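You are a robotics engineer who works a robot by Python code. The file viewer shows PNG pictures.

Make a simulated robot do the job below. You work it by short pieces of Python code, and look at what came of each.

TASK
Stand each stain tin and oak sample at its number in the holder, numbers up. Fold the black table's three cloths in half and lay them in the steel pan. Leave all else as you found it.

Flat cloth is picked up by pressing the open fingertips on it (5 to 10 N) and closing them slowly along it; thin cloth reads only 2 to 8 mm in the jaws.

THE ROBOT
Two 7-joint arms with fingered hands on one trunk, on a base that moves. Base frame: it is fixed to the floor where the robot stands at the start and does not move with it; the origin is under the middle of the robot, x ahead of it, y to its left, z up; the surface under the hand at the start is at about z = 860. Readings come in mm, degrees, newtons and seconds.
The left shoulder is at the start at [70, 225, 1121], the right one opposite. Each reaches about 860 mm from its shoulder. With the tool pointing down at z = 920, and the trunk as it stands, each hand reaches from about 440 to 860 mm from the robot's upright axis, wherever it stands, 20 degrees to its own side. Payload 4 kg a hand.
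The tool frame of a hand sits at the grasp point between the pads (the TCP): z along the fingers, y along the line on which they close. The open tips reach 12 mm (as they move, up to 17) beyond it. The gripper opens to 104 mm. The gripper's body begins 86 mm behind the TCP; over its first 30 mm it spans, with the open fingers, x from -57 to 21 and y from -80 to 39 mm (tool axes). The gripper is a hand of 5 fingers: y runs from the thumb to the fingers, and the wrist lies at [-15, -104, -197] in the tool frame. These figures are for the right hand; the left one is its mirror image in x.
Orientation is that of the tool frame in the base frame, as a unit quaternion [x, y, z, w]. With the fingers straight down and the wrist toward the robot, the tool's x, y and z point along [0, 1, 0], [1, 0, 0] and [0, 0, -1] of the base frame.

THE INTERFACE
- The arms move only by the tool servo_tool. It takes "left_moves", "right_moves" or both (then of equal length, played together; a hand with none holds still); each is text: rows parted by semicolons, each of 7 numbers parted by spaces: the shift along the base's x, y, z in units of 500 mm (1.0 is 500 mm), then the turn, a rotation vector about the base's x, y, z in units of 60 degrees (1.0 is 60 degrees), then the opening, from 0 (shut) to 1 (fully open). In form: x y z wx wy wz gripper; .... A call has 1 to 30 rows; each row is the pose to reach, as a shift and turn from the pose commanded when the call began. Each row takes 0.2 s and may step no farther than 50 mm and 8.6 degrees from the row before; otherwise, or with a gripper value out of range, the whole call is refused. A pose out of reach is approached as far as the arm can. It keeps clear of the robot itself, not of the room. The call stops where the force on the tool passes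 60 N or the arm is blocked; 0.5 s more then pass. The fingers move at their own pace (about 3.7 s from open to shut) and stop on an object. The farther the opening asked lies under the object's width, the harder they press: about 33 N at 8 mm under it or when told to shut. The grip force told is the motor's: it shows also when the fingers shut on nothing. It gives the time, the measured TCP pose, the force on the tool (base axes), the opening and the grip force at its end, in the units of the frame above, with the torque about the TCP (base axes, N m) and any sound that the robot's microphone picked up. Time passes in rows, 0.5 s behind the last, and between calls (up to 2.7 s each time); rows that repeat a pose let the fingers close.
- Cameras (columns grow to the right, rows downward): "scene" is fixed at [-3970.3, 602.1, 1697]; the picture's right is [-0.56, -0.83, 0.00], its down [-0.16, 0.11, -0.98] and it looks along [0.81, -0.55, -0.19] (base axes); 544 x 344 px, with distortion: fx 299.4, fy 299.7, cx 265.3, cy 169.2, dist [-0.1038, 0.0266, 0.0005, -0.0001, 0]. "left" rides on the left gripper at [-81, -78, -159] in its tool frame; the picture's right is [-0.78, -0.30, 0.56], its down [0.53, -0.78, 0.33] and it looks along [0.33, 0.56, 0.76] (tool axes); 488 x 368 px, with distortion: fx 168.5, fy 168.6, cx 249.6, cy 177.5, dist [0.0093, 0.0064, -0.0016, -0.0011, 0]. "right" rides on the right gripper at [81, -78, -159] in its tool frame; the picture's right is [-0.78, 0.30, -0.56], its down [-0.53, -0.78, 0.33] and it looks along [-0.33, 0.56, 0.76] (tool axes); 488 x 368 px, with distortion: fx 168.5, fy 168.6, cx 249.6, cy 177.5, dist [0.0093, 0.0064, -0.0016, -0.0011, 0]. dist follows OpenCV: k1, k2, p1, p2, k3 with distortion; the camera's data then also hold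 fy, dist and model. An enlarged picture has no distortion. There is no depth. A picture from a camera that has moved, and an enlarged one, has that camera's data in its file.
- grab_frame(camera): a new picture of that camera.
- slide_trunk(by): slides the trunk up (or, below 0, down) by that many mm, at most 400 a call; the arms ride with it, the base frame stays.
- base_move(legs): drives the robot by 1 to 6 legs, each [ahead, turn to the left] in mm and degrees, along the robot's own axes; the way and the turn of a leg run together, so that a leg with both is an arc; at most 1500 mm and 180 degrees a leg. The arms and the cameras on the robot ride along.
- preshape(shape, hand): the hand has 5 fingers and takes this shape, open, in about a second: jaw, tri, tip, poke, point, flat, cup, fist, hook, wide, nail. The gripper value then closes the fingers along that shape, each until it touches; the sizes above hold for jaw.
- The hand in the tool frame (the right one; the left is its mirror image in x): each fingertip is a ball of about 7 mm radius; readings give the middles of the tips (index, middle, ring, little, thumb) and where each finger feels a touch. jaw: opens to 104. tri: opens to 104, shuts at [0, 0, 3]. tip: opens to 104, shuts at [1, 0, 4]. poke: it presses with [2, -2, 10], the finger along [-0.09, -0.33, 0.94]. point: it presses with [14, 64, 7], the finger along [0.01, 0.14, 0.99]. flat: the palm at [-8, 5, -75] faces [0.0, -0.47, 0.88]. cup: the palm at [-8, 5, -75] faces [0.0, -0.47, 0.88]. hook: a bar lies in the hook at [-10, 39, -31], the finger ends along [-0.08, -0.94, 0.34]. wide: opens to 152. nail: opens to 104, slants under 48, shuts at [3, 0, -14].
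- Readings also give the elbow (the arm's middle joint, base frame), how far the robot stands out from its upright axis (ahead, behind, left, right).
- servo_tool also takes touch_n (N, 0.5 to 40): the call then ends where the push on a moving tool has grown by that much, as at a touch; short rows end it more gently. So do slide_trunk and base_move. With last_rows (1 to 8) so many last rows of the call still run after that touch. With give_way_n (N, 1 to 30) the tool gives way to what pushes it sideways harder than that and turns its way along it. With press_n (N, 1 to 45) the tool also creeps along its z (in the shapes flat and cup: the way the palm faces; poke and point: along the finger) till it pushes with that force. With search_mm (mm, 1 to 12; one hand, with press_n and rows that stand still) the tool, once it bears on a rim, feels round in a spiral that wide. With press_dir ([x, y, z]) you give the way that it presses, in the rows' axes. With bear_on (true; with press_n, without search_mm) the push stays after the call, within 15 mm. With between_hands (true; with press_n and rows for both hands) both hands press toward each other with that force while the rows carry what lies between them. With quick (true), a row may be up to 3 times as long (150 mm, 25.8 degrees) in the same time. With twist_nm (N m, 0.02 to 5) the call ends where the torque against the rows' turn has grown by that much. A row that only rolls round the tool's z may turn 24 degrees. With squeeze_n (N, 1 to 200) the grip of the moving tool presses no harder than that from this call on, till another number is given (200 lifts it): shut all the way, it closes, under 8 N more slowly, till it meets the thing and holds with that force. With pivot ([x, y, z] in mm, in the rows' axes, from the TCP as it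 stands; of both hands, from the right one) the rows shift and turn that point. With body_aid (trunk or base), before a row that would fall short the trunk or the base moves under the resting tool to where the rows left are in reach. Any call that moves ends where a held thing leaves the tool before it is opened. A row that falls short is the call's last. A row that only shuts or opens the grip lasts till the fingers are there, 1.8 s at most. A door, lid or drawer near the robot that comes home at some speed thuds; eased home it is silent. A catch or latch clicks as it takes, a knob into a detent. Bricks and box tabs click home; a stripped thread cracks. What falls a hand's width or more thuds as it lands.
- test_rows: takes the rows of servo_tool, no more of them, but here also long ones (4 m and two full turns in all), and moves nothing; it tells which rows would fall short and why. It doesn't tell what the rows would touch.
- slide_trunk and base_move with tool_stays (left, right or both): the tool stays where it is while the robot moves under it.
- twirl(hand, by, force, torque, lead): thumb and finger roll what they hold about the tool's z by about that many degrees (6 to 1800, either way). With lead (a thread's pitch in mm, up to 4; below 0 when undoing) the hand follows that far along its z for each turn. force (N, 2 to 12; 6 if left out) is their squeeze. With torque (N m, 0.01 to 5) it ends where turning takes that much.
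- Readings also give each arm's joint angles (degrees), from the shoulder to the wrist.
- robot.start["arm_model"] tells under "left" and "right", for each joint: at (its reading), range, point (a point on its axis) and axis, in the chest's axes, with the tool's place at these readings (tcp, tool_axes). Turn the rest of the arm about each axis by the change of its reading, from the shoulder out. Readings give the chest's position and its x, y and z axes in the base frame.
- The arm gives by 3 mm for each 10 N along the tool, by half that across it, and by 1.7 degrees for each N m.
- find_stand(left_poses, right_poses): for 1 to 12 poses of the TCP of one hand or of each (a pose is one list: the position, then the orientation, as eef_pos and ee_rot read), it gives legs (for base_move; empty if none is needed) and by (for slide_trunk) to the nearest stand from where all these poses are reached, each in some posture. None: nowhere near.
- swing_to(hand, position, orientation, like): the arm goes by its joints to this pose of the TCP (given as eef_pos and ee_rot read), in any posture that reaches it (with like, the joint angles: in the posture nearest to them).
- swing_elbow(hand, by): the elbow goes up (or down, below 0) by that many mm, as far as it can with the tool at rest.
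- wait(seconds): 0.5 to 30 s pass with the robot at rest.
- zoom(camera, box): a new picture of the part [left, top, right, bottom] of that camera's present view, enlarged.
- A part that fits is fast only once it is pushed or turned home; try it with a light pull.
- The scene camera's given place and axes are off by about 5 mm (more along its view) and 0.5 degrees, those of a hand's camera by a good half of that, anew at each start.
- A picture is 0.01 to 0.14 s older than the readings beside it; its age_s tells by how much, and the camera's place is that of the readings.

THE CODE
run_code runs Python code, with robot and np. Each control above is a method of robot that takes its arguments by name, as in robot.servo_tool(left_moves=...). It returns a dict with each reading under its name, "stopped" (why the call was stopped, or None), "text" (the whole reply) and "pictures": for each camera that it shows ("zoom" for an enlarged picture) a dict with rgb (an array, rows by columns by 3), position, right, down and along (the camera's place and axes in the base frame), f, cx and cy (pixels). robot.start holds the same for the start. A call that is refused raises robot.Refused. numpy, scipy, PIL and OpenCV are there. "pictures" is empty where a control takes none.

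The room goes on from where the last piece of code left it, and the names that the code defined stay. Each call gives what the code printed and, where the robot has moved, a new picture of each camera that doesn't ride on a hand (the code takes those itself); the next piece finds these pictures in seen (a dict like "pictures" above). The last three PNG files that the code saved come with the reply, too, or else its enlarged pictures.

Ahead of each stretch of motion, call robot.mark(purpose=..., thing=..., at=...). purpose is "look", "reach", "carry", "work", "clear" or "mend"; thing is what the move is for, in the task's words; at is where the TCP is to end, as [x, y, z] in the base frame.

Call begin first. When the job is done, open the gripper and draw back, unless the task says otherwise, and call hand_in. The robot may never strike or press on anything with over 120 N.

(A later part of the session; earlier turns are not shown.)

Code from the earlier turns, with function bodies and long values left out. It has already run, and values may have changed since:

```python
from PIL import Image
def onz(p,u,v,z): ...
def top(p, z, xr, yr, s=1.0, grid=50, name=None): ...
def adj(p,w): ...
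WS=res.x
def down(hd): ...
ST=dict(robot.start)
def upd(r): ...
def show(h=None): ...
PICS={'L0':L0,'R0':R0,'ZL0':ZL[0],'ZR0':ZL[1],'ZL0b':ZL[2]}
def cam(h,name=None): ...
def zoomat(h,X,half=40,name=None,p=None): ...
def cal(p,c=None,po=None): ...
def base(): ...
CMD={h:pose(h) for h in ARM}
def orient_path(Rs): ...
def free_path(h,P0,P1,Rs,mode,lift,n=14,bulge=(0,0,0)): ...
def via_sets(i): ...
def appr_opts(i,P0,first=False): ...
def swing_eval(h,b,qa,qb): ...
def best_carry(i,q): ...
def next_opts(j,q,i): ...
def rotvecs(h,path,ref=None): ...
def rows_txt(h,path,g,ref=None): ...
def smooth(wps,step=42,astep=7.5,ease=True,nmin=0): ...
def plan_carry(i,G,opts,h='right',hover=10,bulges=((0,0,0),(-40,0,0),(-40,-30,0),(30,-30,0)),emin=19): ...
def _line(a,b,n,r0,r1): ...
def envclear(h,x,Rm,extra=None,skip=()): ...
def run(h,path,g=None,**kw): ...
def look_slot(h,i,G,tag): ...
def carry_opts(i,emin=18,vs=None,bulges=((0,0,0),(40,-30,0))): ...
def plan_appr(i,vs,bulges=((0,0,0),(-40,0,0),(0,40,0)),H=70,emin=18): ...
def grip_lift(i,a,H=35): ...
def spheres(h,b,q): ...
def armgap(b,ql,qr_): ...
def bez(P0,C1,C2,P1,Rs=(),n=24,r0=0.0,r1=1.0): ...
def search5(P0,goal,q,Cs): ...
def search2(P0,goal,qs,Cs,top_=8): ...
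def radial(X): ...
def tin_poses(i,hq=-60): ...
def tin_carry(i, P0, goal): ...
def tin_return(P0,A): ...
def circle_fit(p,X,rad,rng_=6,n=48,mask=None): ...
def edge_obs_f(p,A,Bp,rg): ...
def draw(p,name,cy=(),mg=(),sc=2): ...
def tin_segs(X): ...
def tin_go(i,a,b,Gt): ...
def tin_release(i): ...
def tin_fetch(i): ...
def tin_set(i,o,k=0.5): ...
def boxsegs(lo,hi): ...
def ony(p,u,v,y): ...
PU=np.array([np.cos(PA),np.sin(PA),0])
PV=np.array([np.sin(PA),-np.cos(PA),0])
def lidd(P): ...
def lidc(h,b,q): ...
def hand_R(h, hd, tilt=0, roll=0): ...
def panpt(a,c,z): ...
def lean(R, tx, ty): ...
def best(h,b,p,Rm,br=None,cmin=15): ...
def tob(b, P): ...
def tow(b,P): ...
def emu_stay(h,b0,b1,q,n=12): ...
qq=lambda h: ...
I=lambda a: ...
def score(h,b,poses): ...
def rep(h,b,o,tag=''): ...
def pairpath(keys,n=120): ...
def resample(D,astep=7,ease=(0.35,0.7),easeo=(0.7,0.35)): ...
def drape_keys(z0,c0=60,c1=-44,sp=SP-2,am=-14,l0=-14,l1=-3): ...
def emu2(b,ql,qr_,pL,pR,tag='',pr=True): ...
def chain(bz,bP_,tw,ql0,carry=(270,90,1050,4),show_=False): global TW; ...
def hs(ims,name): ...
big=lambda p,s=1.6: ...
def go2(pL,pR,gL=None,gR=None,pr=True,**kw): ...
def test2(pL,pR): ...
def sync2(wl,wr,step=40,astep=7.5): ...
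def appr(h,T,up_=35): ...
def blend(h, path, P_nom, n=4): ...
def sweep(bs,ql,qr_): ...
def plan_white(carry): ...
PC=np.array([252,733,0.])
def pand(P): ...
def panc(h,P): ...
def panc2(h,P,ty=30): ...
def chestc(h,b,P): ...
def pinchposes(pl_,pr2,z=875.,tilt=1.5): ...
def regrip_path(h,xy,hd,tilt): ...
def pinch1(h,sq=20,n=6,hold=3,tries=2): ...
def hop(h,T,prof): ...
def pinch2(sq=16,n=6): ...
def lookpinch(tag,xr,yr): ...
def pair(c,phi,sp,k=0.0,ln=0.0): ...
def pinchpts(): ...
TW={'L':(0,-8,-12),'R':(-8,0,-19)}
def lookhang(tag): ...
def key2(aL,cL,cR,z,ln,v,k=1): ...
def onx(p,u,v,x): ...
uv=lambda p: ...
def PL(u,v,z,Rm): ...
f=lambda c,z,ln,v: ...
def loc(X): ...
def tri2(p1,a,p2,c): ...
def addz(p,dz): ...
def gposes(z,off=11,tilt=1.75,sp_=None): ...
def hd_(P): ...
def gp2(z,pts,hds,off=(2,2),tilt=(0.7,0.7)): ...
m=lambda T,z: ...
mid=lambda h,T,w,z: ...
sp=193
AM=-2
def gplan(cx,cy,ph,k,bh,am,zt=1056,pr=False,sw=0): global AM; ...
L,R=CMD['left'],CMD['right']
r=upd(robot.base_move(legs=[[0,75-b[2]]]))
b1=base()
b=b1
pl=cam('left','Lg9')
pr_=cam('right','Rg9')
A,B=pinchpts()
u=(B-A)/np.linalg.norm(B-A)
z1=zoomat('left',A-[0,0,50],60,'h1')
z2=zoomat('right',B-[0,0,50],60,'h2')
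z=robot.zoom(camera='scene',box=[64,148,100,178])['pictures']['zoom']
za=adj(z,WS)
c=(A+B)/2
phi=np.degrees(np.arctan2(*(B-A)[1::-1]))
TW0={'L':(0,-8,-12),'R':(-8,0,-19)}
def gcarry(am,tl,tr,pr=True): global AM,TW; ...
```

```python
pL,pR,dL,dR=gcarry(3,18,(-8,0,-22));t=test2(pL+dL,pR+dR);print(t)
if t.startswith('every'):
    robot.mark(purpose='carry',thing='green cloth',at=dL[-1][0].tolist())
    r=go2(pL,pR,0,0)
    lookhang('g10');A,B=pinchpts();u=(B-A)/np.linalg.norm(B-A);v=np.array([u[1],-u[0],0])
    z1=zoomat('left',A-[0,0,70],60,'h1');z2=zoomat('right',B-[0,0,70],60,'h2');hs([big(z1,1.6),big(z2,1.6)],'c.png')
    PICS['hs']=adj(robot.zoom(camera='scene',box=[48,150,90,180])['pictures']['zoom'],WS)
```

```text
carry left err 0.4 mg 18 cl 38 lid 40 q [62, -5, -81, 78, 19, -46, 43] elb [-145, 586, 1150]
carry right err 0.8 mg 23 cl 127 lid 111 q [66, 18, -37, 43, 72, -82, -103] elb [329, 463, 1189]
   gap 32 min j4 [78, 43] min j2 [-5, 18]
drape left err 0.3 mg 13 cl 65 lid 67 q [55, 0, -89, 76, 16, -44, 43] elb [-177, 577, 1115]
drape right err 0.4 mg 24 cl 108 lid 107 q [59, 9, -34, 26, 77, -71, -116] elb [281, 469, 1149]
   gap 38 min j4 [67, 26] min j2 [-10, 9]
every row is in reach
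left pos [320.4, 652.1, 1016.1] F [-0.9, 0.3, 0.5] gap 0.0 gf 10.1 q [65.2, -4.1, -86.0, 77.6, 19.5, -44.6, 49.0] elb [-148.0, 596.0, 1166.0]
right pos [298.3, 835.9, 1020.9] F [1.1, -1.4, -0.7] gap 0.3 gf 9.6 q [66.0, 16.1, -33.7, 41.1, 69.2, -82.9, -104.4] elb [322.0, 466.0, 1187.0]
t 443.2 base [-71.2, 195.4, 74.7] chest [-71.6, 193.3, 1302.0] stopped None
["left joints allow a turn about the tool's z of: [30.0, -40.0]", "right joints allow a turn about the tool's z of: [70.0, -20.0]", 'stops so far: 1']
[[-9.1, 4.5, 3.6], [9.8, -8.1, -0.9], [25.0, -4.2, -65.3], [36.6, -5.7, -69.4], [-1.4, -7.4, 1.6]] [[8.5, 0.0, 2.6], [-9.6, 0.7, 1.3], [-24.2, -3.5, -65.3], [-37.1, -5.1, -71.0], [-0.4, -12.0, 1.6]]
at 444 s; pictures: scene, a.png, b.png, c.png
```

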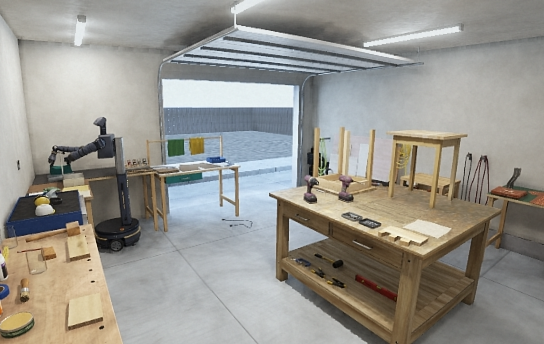

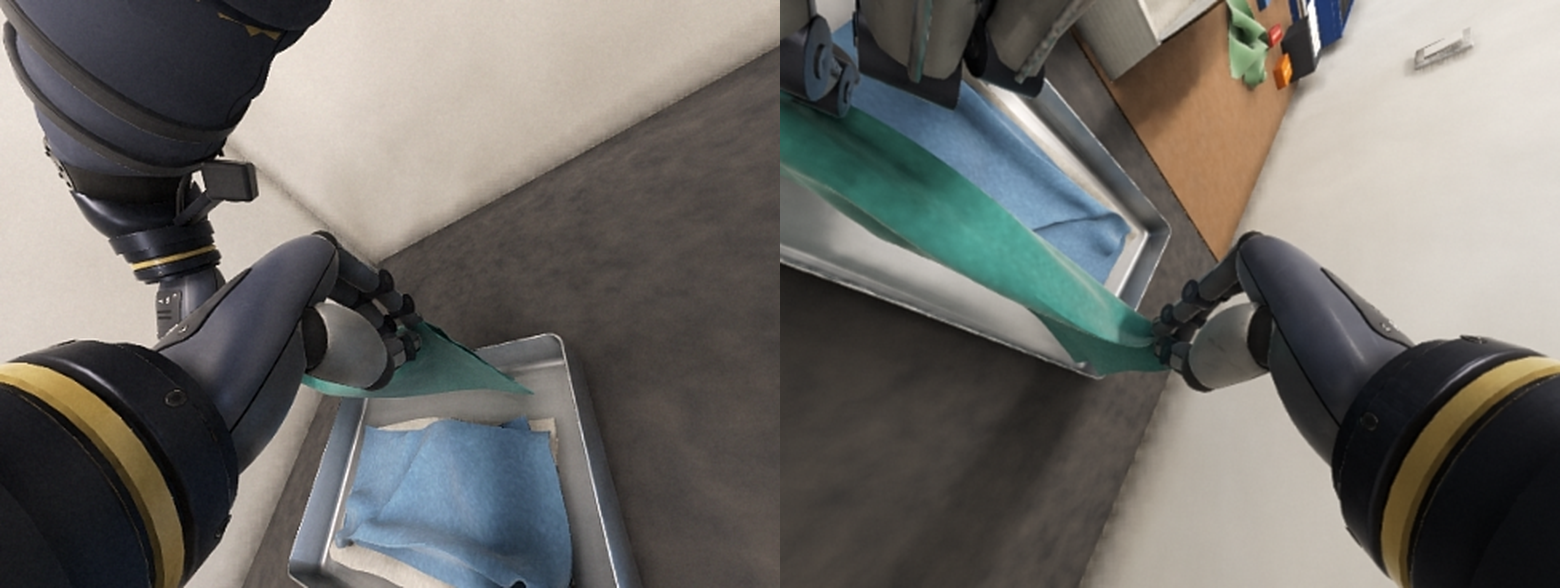

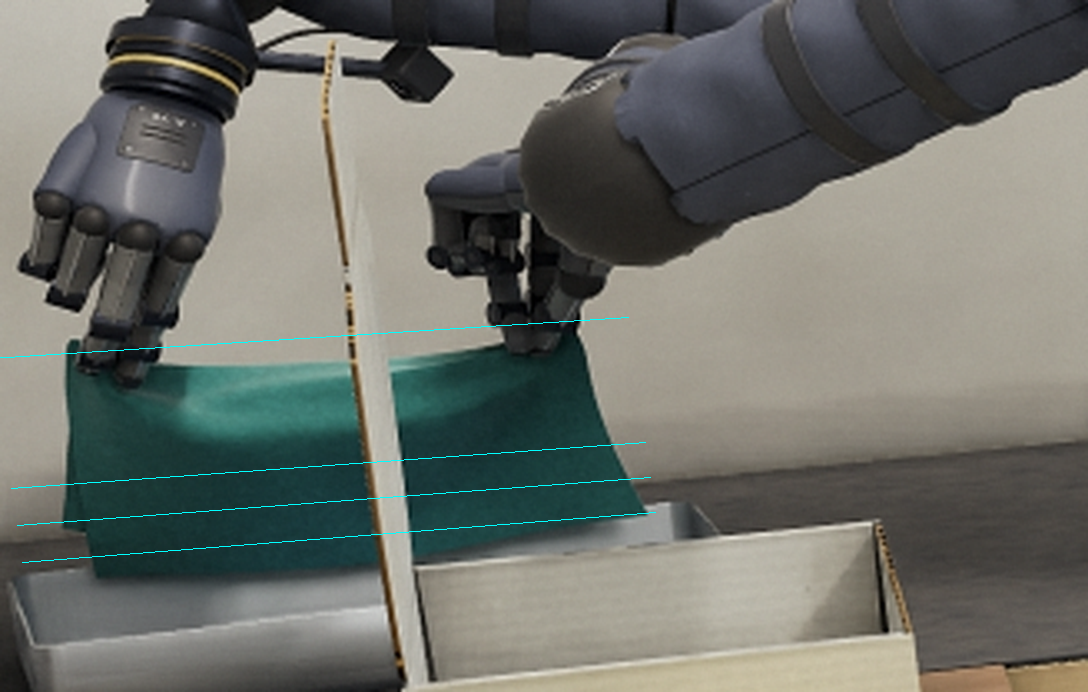

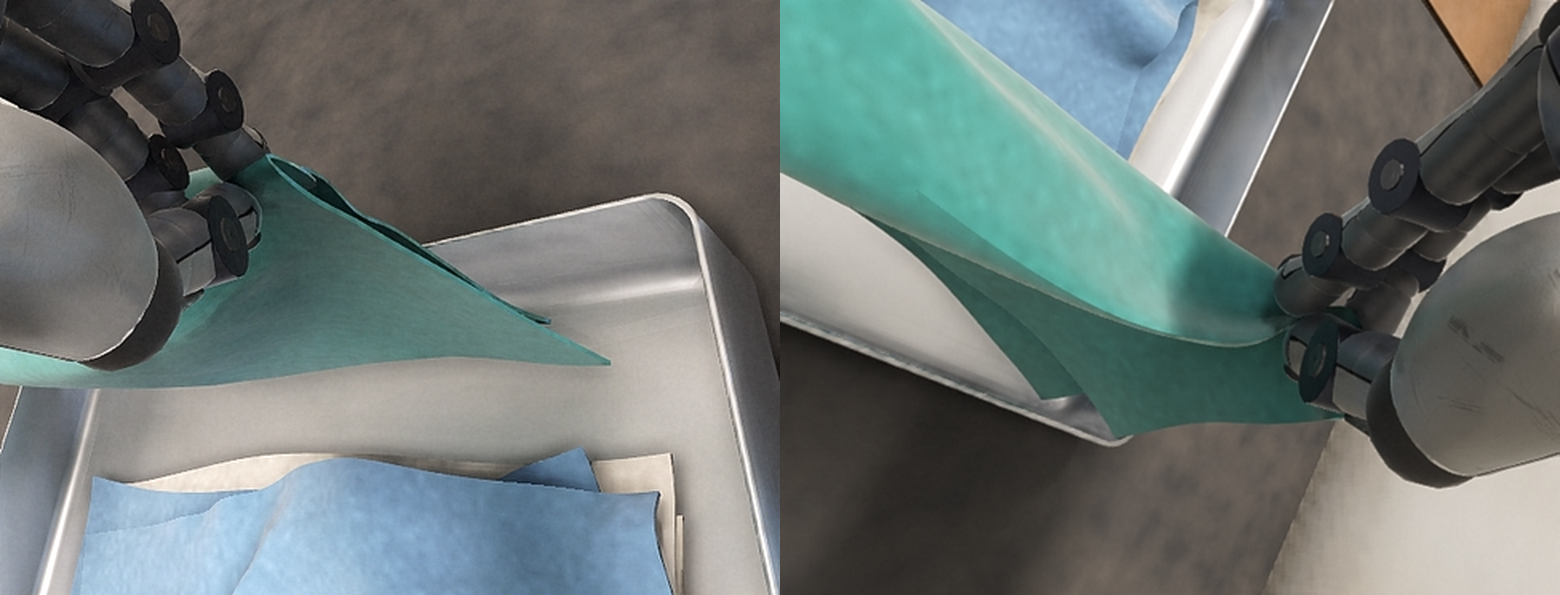

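```python
def pl_(X): return I([(X-PC)@PU,(X-PC)@PV,X[2]])
for nm,p,a,c_ in[('L near','h1',(610,363),(649,515)),('R near','h2',(1043-781,400),(97,577)),('R far','h2',(1115-781,437),(64,528))]:
    X,e=tri2(cal(PICS[p]),np.array(a)/1.6,PICS['hs'],np.array(c_)/2);print(nm,loc(X),pl_(X),round(e,1))
aL=AM-sp/2
kk=[(62,62,1020,-12,15),(73,62,1005,-12,14),(84,64,993,-12,12),(88,68,980,-12,12),(83,68,966,-11,13),(63,56,949,-9,15),(33,31,930,-6,15),(12,11,910,-3,13),(3,2,898,-2,9)]
dr=[key2(aL,*k) for k in kk]
dL,dR,K=resample(pairpath(dr));dR=addz(dR,np.interp(K[:,2],[898,960,1020],[1,5,8]))
emu2(b,qq('left'),qq('right'),dL,dR,'drape');t=test2(dL,dR);print(t,len(dL),dL[0][0]-CMD['left'][0],dR[0][0]-CMD['right'][0],min(panc2('left',p,8) for p in dL),min(panc2('right',p,8) for p in dR))
```

```text
L near [-40, -5, -111] [-129, 57, 909] 1.2
R near [205, 37, -118] [116, 99, 902] 2.0
R far [216, 39, -90] [127, 101, 930] 1.7
drape left err 0.6 mg 11 cl 57 lid 59 q [59, -1, -94, 75, 17, -43, 49] elb [-170, 585, 1131]
drape right err 0.4 mg 22 cl 107 lid 109 q [60, 8, -30, 24, 74, -72, -118] elb [278, 472, 1152]
   gap 21 min j4 [66, 24] min j2 [-12, 8]
every row is in reach 15 [ 2.7  0.3 -4.2] [-0.2 -0.1 -4.4] 26.792644366712345 33.19052835200637
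at 444 s; pictures: scene
```

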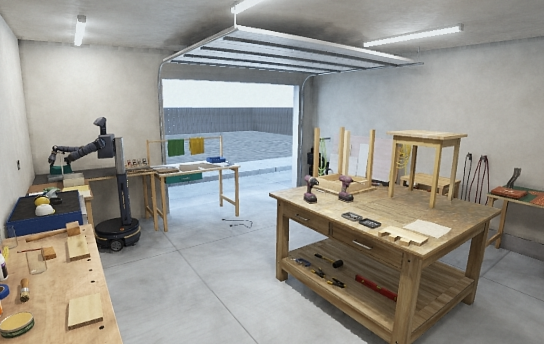

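```python
kk=[(62,62,1020,-12,12),(64,51,1012,-12,13),(68,48,1000,-12,13),(74,52,988,-12,12),(76,56,976,-11,12),(70,53,964,-10,13),(51,42,948,-8,15),(22,19,930,-6,15),(0,0,911,-3,13),(-8,-7,900,-2,9)]
dr=[key2(aL,*k) for k in kk]
dL,dR,K=resample(pairpath(dr));dR=addz(dR,np.interp(K[:,2],[898,960,1020],[1,4,8]))
emu2(b,qq('left'),qq('right'),dL,dR,'drape');t=test2(dL,dR);print(t,len(dL))
if t.startswith('every'):
    robot.mark(purpose='carry',thing='green cloth',at=dL[-1][0].tolist())
    r=go2(dL,dR,0,0)
    lookpinch('g11',(130,380),(560,910))
    z1=zoomat('left',panpt(-90,35,870),70,'h1');z2=zoomat('right',panpt(90,35,870),70,'h2');hs([big(z1,1.6),big(z2,1.6)],'b.png')
```

```text
drape left err 0.5 mg 13 cl 56 lid 58 q [59, 1, -94, 78, 17, -44, 48] elb [-182, 589, 1131]
drape right err 0.4 mg 27 cl 106 lid 102 q [58, 9, -31, 29, 74, -72, -114] elb [280, 465, 1141]
   gap 20 min j4 [69, 29] min j2 [-10, 9]
every row is in reach 15
left pos [251.2, 645.3, 895.5] F [-1.8, 2.3, 0.7] gap 0.0 gf 9.8 q [58.6, 1.6, -93.8, 77.9, 17.0, -43.3, 48.5] elb [-184.0, 589.0, 1128.0]
right pos [228.2, 829.6, 895.8] F [2.0, -2.3, -1.9] gap 0.3 gf 10.2 q [58.6, 7.6, -29.5, 26.2, 73.1, -72.0, -116.2] elb [274.0, 470.0, 1145.0]
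t 447.1 base [-71.2, 195.4, 74.7] chest [-71.5, 193.2, 1301.3] stopped None
["left joints allow a turn about the tool's z of: [30.0, -50.0]", "right joints allow a turn about the tool's z of: [70.0, 0.0]", 'stops so far: 1']
left [[-9.1, 4.5, 3.6], [9.8, -8.1, -0.9], [-1.4, -7.4, 1.6]] [[259.5, 639.6, 891.8], [239.8, 651.0, 895.8], [245.4, 641.7, 892.0]]
right [[8.5, 0.0, 2.6], [-9.6, 0.7, 1.3], [-0.4, -12.0, 1.6]] [[227.9, 822.7, 890.2], [227.8, 839.0, 898.2], [240.2, 830.3, 894.1]]
at 447 s; pictures: scene, c.png, a.png, b.png
```

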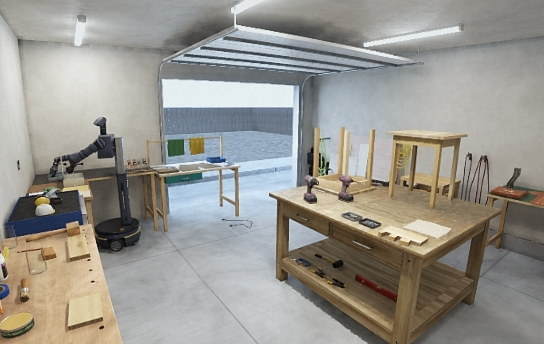

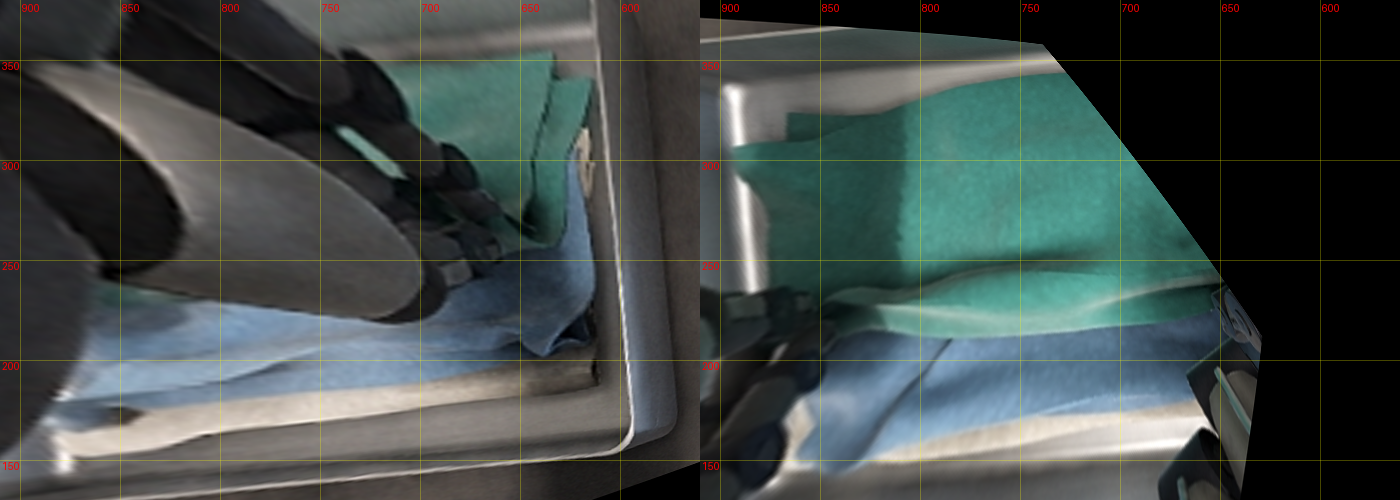

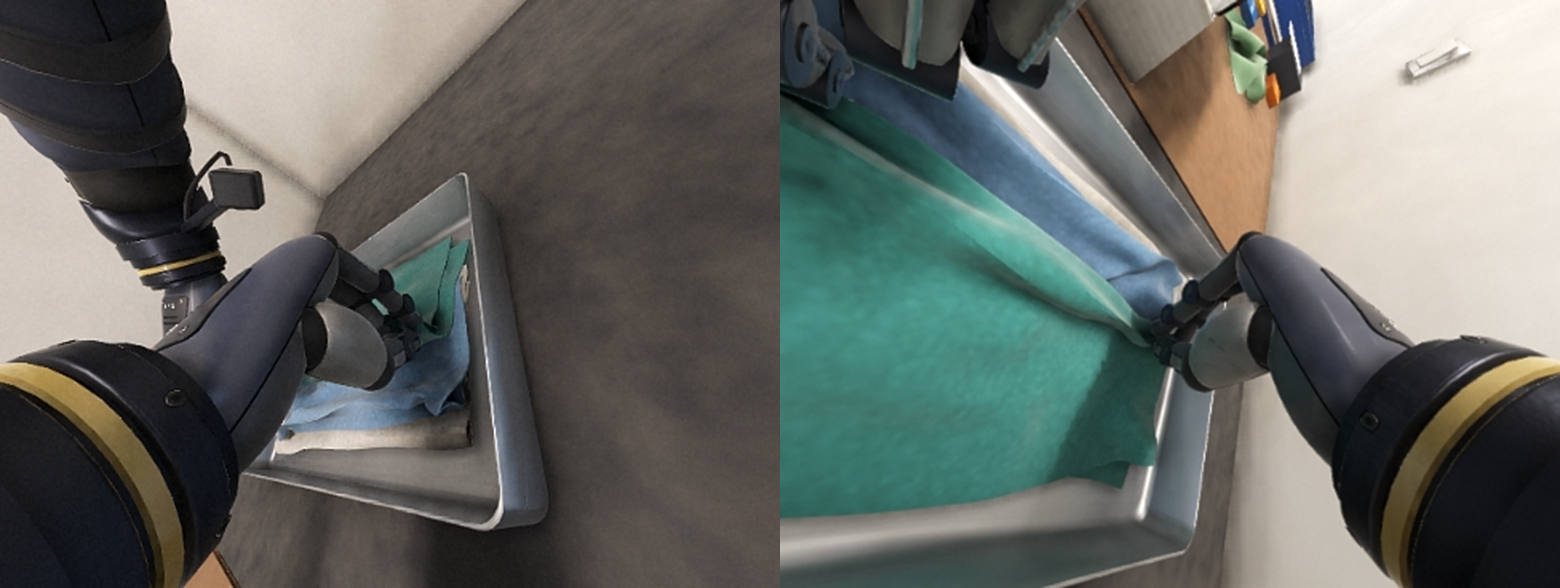

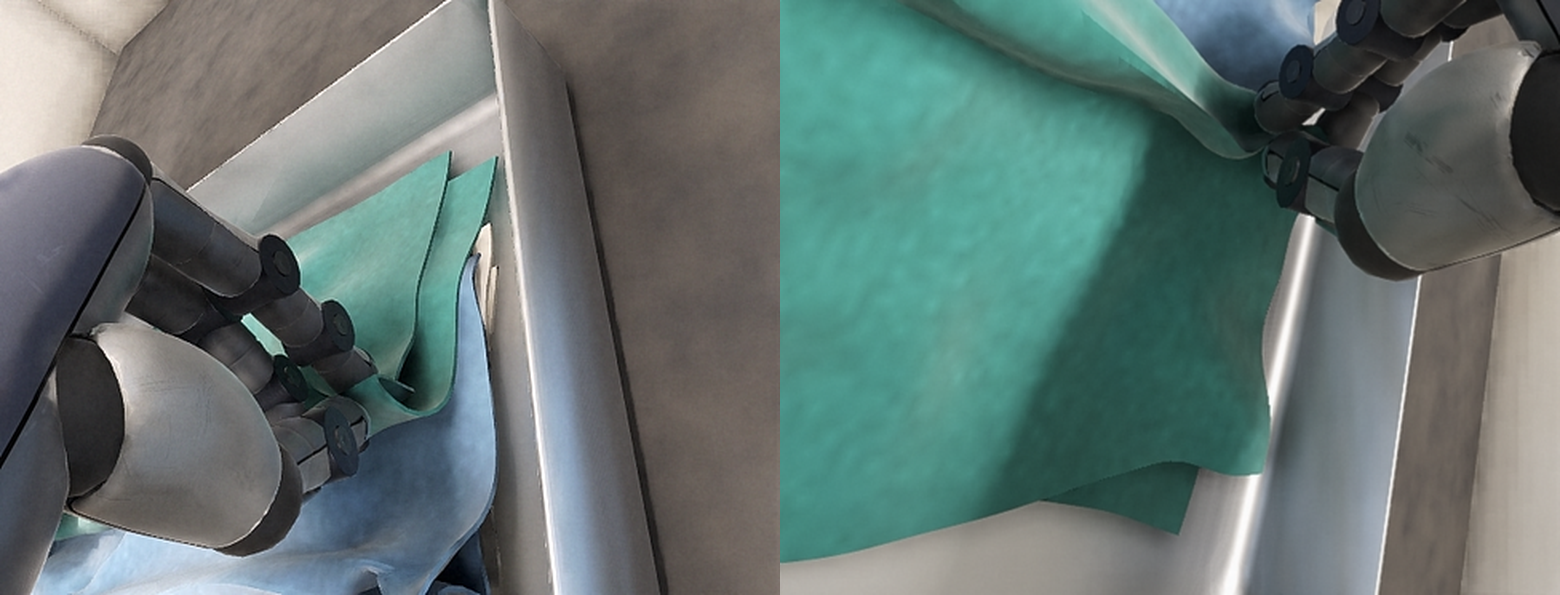

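```python
kk=[(-12,-9,897,-4),(-18,-12,894,-8),(-22,-15,893,-11),(-25,-18,893,-12),(-29,-23,894,-12),(-33,-29,897,-12),(-36,-34,903,-11),(-37,-36,914,-9),(-35,-35,932,-6),(-30,-30,952,-3)]
g=[0,0,0,0.22,0.22,0.22,0.22,0.22,0.22,0.22]
PP=[]
for cL,cR,z,ln in kk:
    k_=key2(aL,cL,cR,z,ln,0);PP.append(pair(np.array(k_[:3]),*k_[3:7]))
rl=[p[0] for p in PP];rr=[p[1] for p in PP]
emu2(b,qq('left'),qq('right'),rl,rr,'rel');t=test2(rl,rr);print(t,[round(panc2('left',p,19)) for p in rl],[round(panc2('right',p,19)) for p in rr])
if t.startswith('every'):
    robot.mark(purpose='clear',thing='green cloth',at=rl[-1][0].tolist())
    r=go2(rl,rr,g,g)
    lookpinch('g12',(130,380),(560,910))
    z1=zoomat('left',panpt(-70,10,870),70,'h1');z2=zoomat('right',panpt(60,10,870),70,'h2');hs([big(z1,1.6),big(z2,1.6)],'b.png')
```

```text
rel left err 1.3 mg 26 cl 42 lid 44 q [63, 7, -91, 90, 20, -50, 48] elb [-209, 608, 1150]
rel right err 2.2 mg 31 cl 101 lid 75 q [55, 11, -31, 46, 71, -76, -101] elb [291, 453, 1131]
   gap 37 min j4 [79, 33] min j2 [3, 9]
every row is in reach [24, 16, 11, 7, 4, 1, 3, 14, 34, 57] [25, 17, 11, 8, 4, 2, 8, 18, 33, 52]
left pos [229.3, 643.2, 947.9] F [-0.9, 3.0, 0.8] gap 24.6 gf 0.1 q [61.9, 7.3, -91.1, 89.9, 19.8, -49.4, 48.0] elb [-213.0, 607.0, 1146.0]
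right pos [206.0, 827.2, 946.6] F [1.1, -1.2, -1.0] gap 23.0 gf 0.0 q [55.8, 10.4, -31.0, 44.2, 70.4, -76.3, -102.2] elb [286.0, 456.0, 1132.0]
t 449.7 base [-71.2, 195.4, 74.7] chest [-70.9, 193.0, 1301.9] stopped None
["left joints allow a turn about the tool's z of: [30.0, -70.0]", "right joints allow a turn about the tool's z of: [70.0, -20.0]", 'stops so far: 1']
left [[-9.2, 18.8, 3.8], [8.5, 19.9, 3.3], [-0.1, -19.5, 3.2]] [[250.6, 642.8, 947.8], [244.1, 659.0, 951.0], [212.5, 636.6, 939.9]]
right [[9.1, 19.2, 4.0], [-8.8, 18.8, 3.6], [0.4, -19.3, 3.0]] [[186.5, 820.7, 939.8], [187.4, 837.1, 946.8], [225.3, 827.5, 943.4]]
at 450 s; pictures: scene, c.png, a.png, b.png
```

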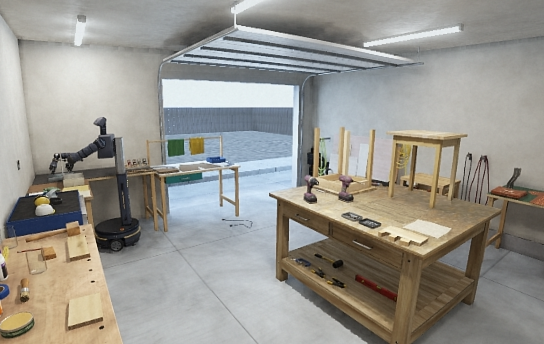

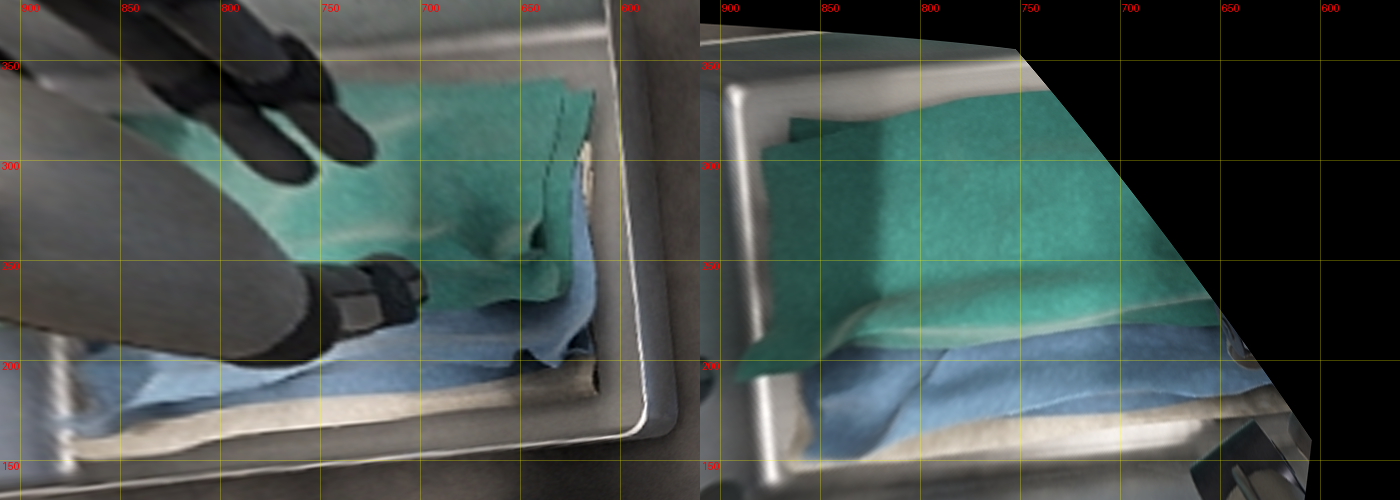

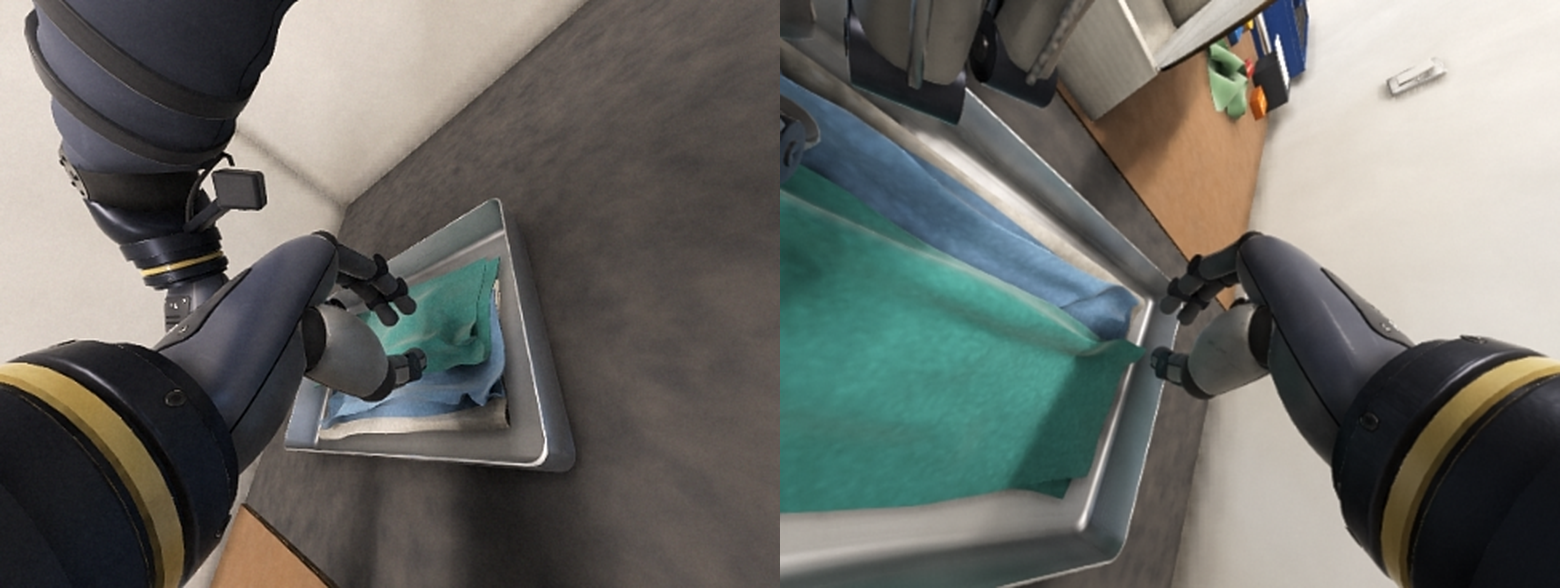

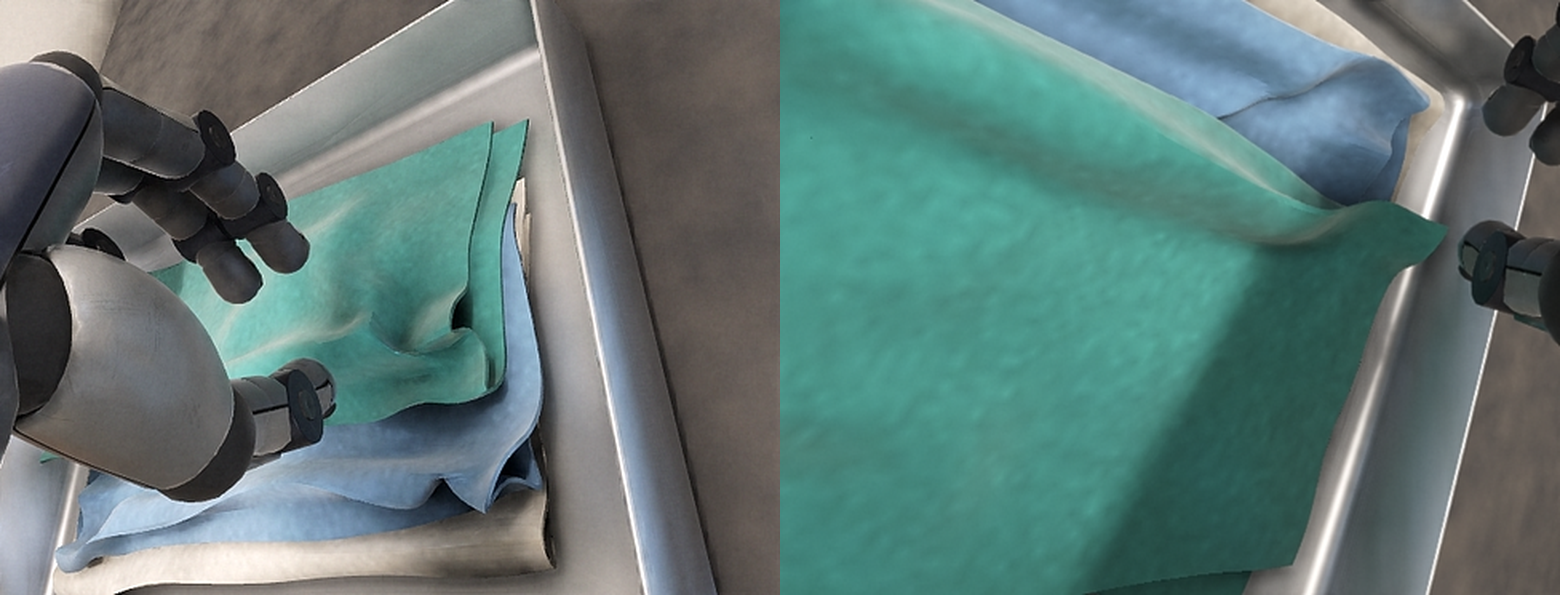

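```python
b=base()
HL=(np.array([250,480,1010.]),down(22));HR=(np.array([375,640,1040.]),down(138))
a,c_=sync2([(CMD['left'][0]+[8,-20,28],CMD['left'][1]),HL],[(CMD['right'][0]+[20,-20,40],CMD['right'][1]),HR],38,7)
q1,q2=emu2(b,qq('left'),qq('right'),a,c_,'back');t=test2(a,c_);print(len(a),t)
if t.startswith('every'):
    robot.mark(purpose='clear',thing='cloths',at=HL[0].tolist())
    a+=[a[-1]]*2;c_+=[c_[-1]]*2
    r=go2(a,c_,1,1)
    pl=cam('left','Lf');pr_=cam('right','Rf');hs([big(pl),big(pr_)],'a.png')
    z1=zoomat('left',panpt(0,0,870),70,'p1');z2=zoomat('right',panpt(0,0,870),80,'p2');hs([big(z1,1.6),big(z2,1.6)],'b.png')
    hs([top(cal(z1),870,(130,380),(560,910),s=2),top(cal(z2),870,(130,380),(560,910),s=2)],'c.png')
```

```text
back left err 0.3 mg 16 cl 42 lid 44 q [66, -7, -88, 99, 38, -75, 53] elb [-130, 589, 1168]
back right err 0.5 mg 25 cl 111 lid 80 q [37, 43, -15, 88, 78, -90, -46] elb [423, 297, 1119]
   gap 46 min j4 [91, 52] min j2 [-7, 13]
9 every row is in reach
left pos [246.7, 480.5, 1004.1] F [-1.9, -0.2, -0.4] gap 96.1 gf 0.1 q [65.6, -6.9, -88.3, 98.7, 37.9, -74.8, 52.9] elb [-133.0, 590.0, 1168.0]
right pos [373.9, 640.7, 1035.8] F [0.6, -0.2, 0.8] gap 95.6 gf 0.0 q [36.9, 43.2, -15.2, 87.5, 78.1, -90.0, -47.4] elb [421.0, 297.0, 1118.0]
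t 452.2 base [-71.2, 195.4, 74.7] chest [-71.5, 193.1, 1301.4] stopped None
['left_mean force: [-1.76, -0.04, -0.37]', 'right_mean force: [0.97, -1.17, 0.18]', "left joints allow a turn about the tool's z of: [100.0, -40.0]", "right joints allow a turn about the tool's z of: [120.0, -130.0]", 'stops so far: 1']
at 453 s; pictures: scene, a.png, b.png, c.png
```

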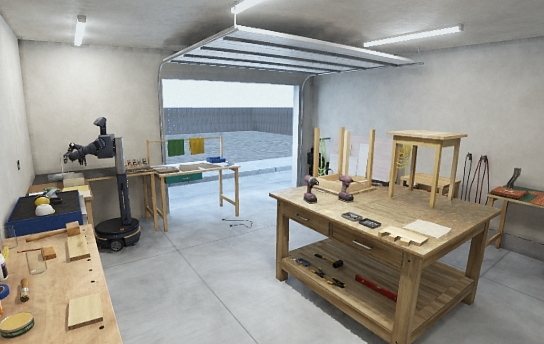

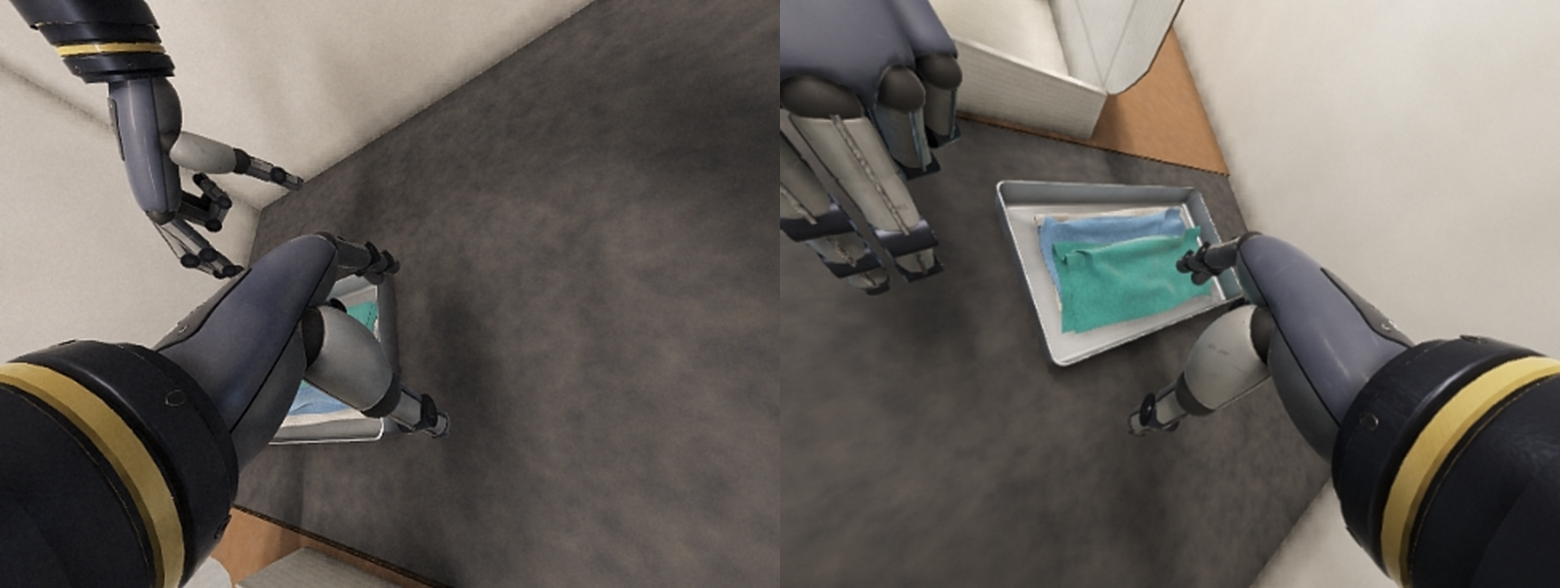

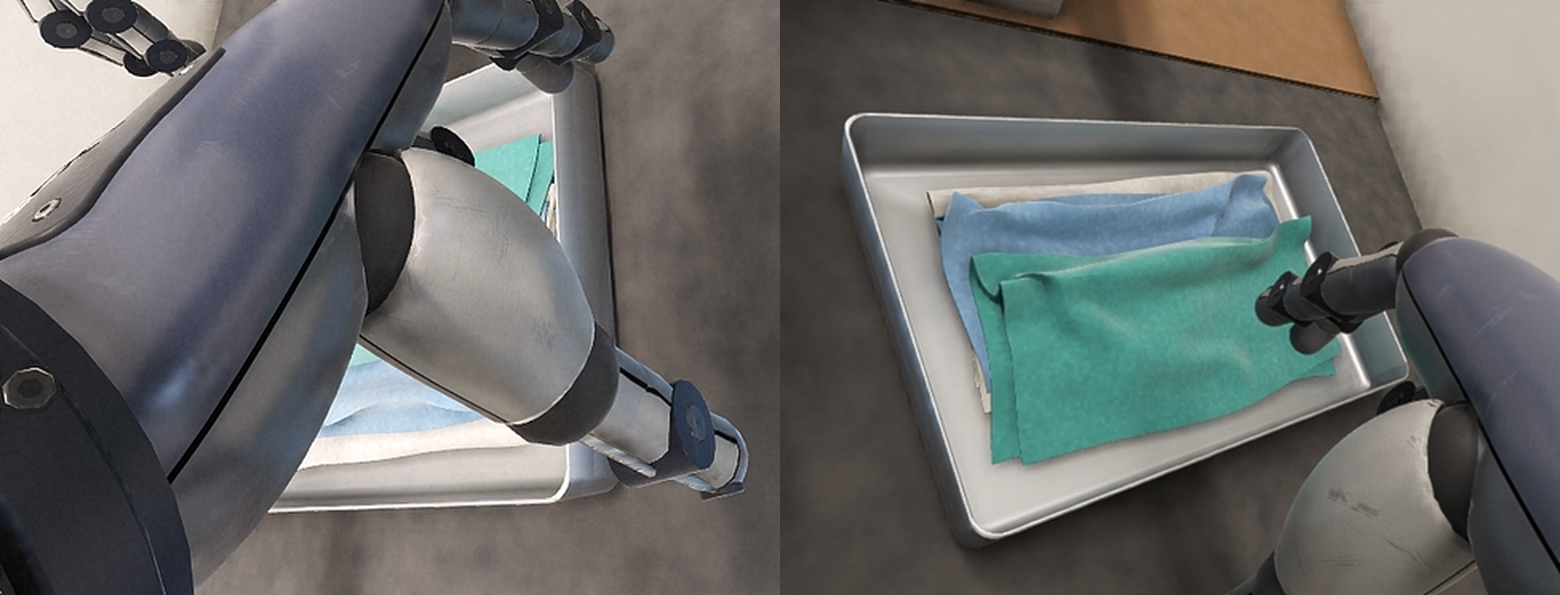

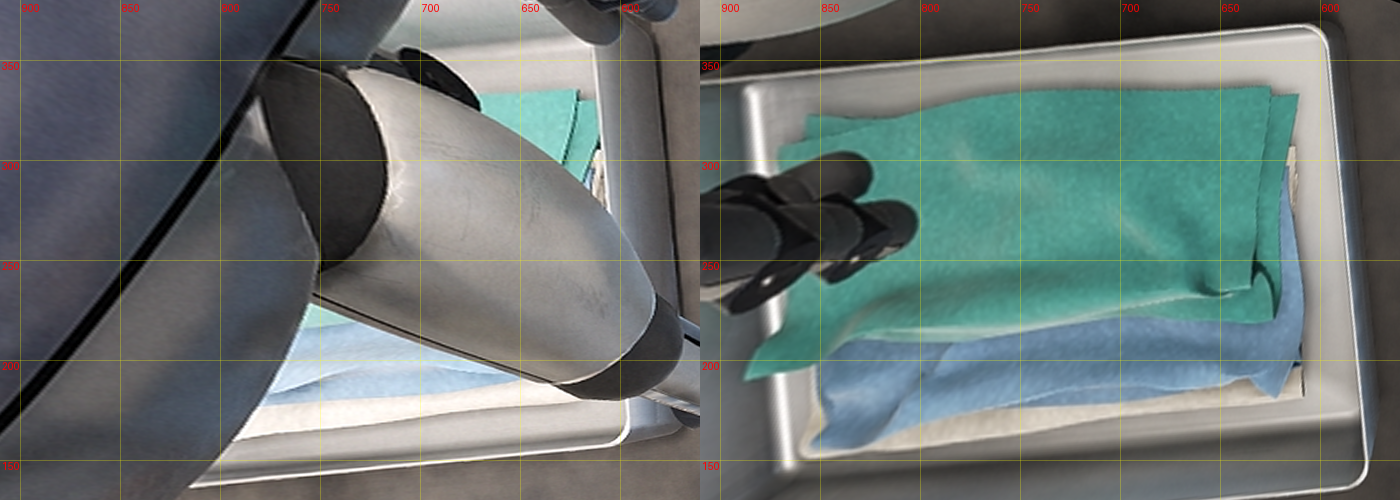

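```python
z=robot.zoom(camera='scene',box=[112,150,160,182])['pictures']['zoom'];hs([big(z,2)],'a.png')
z=robot.zoom(camera='scene',box=[46,162,82,186])['pictures']['zoom'];hs([big(z,2)],'b.png')
s0=robot.start['pictures']['scene']['rgb'];s1=robot.grab_frame(camera='scene')['pictures']['scene']['rgb']
im=np.concatenate([s0[100:270,0:260],s1[100:270,0:260]],1);Image.fromarray(im).resize((1560,510),Image.BICUBIC).save('c.png')
```

```text
at 456 s; pictures: a.png, b.png, c.png
```

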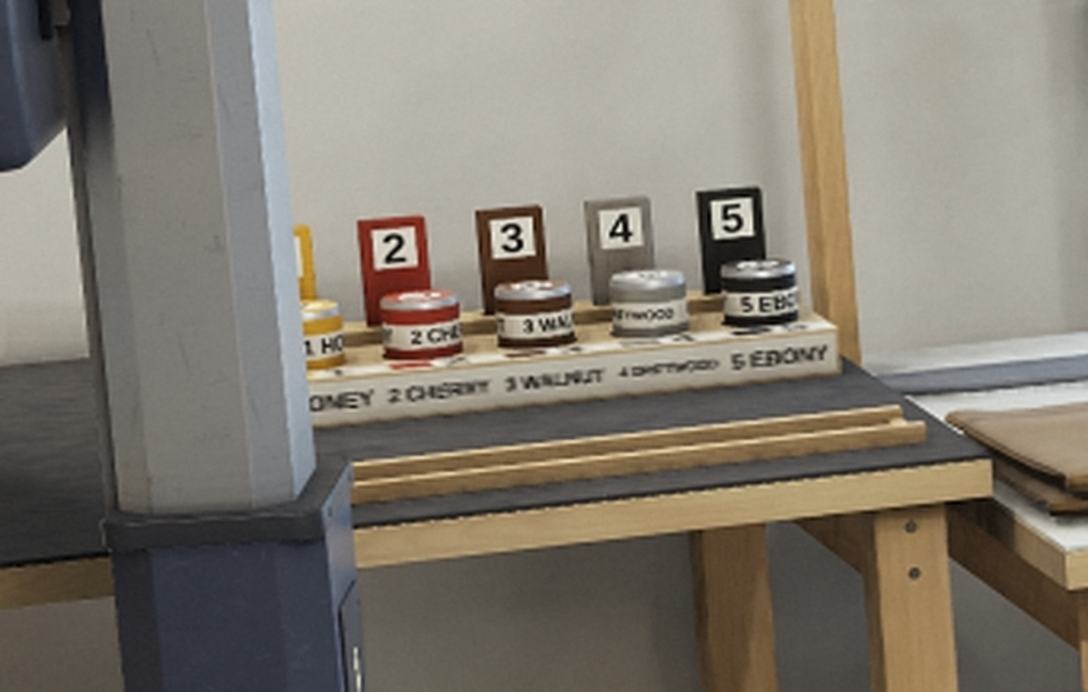

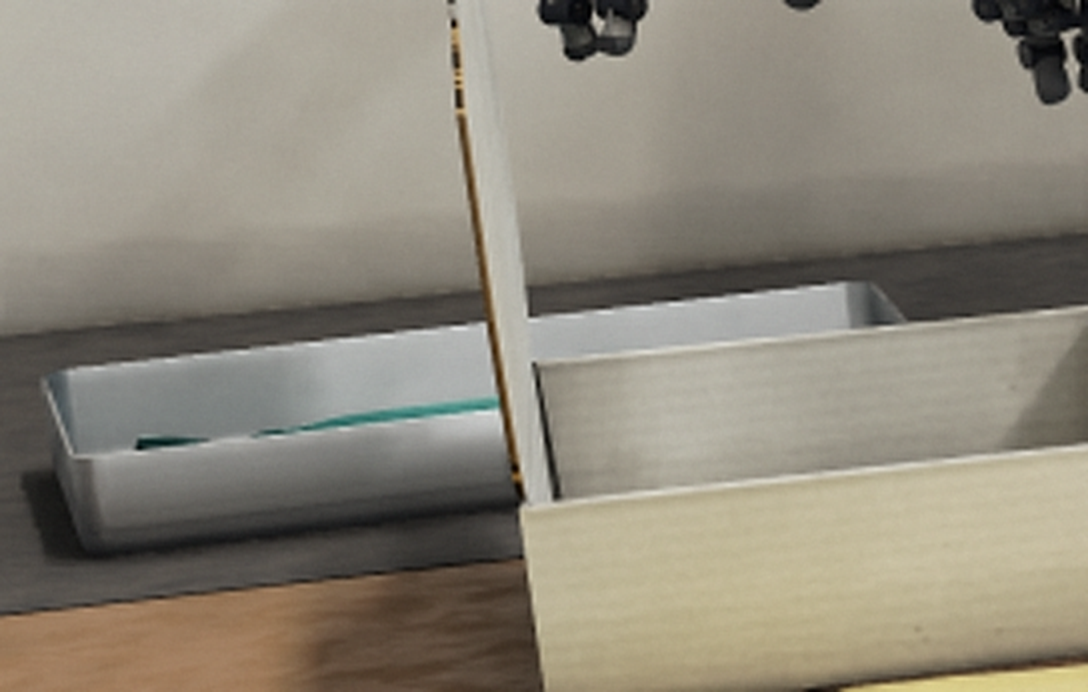

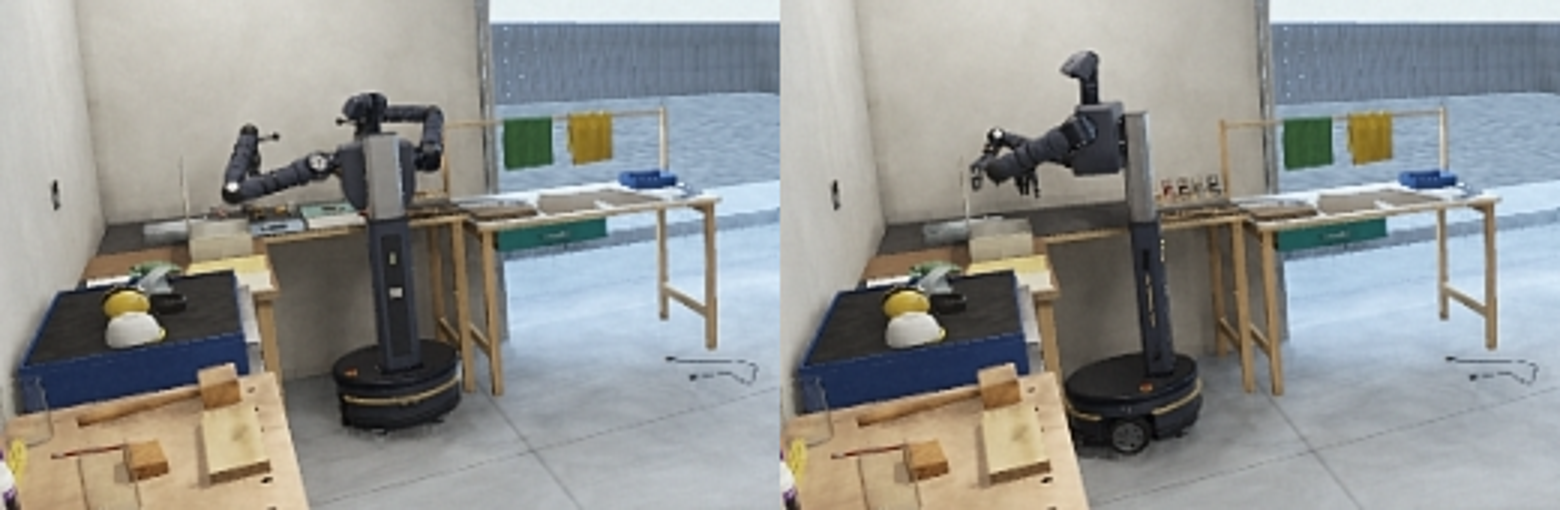

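Request:
hand_in()

```text
Handed in.
```

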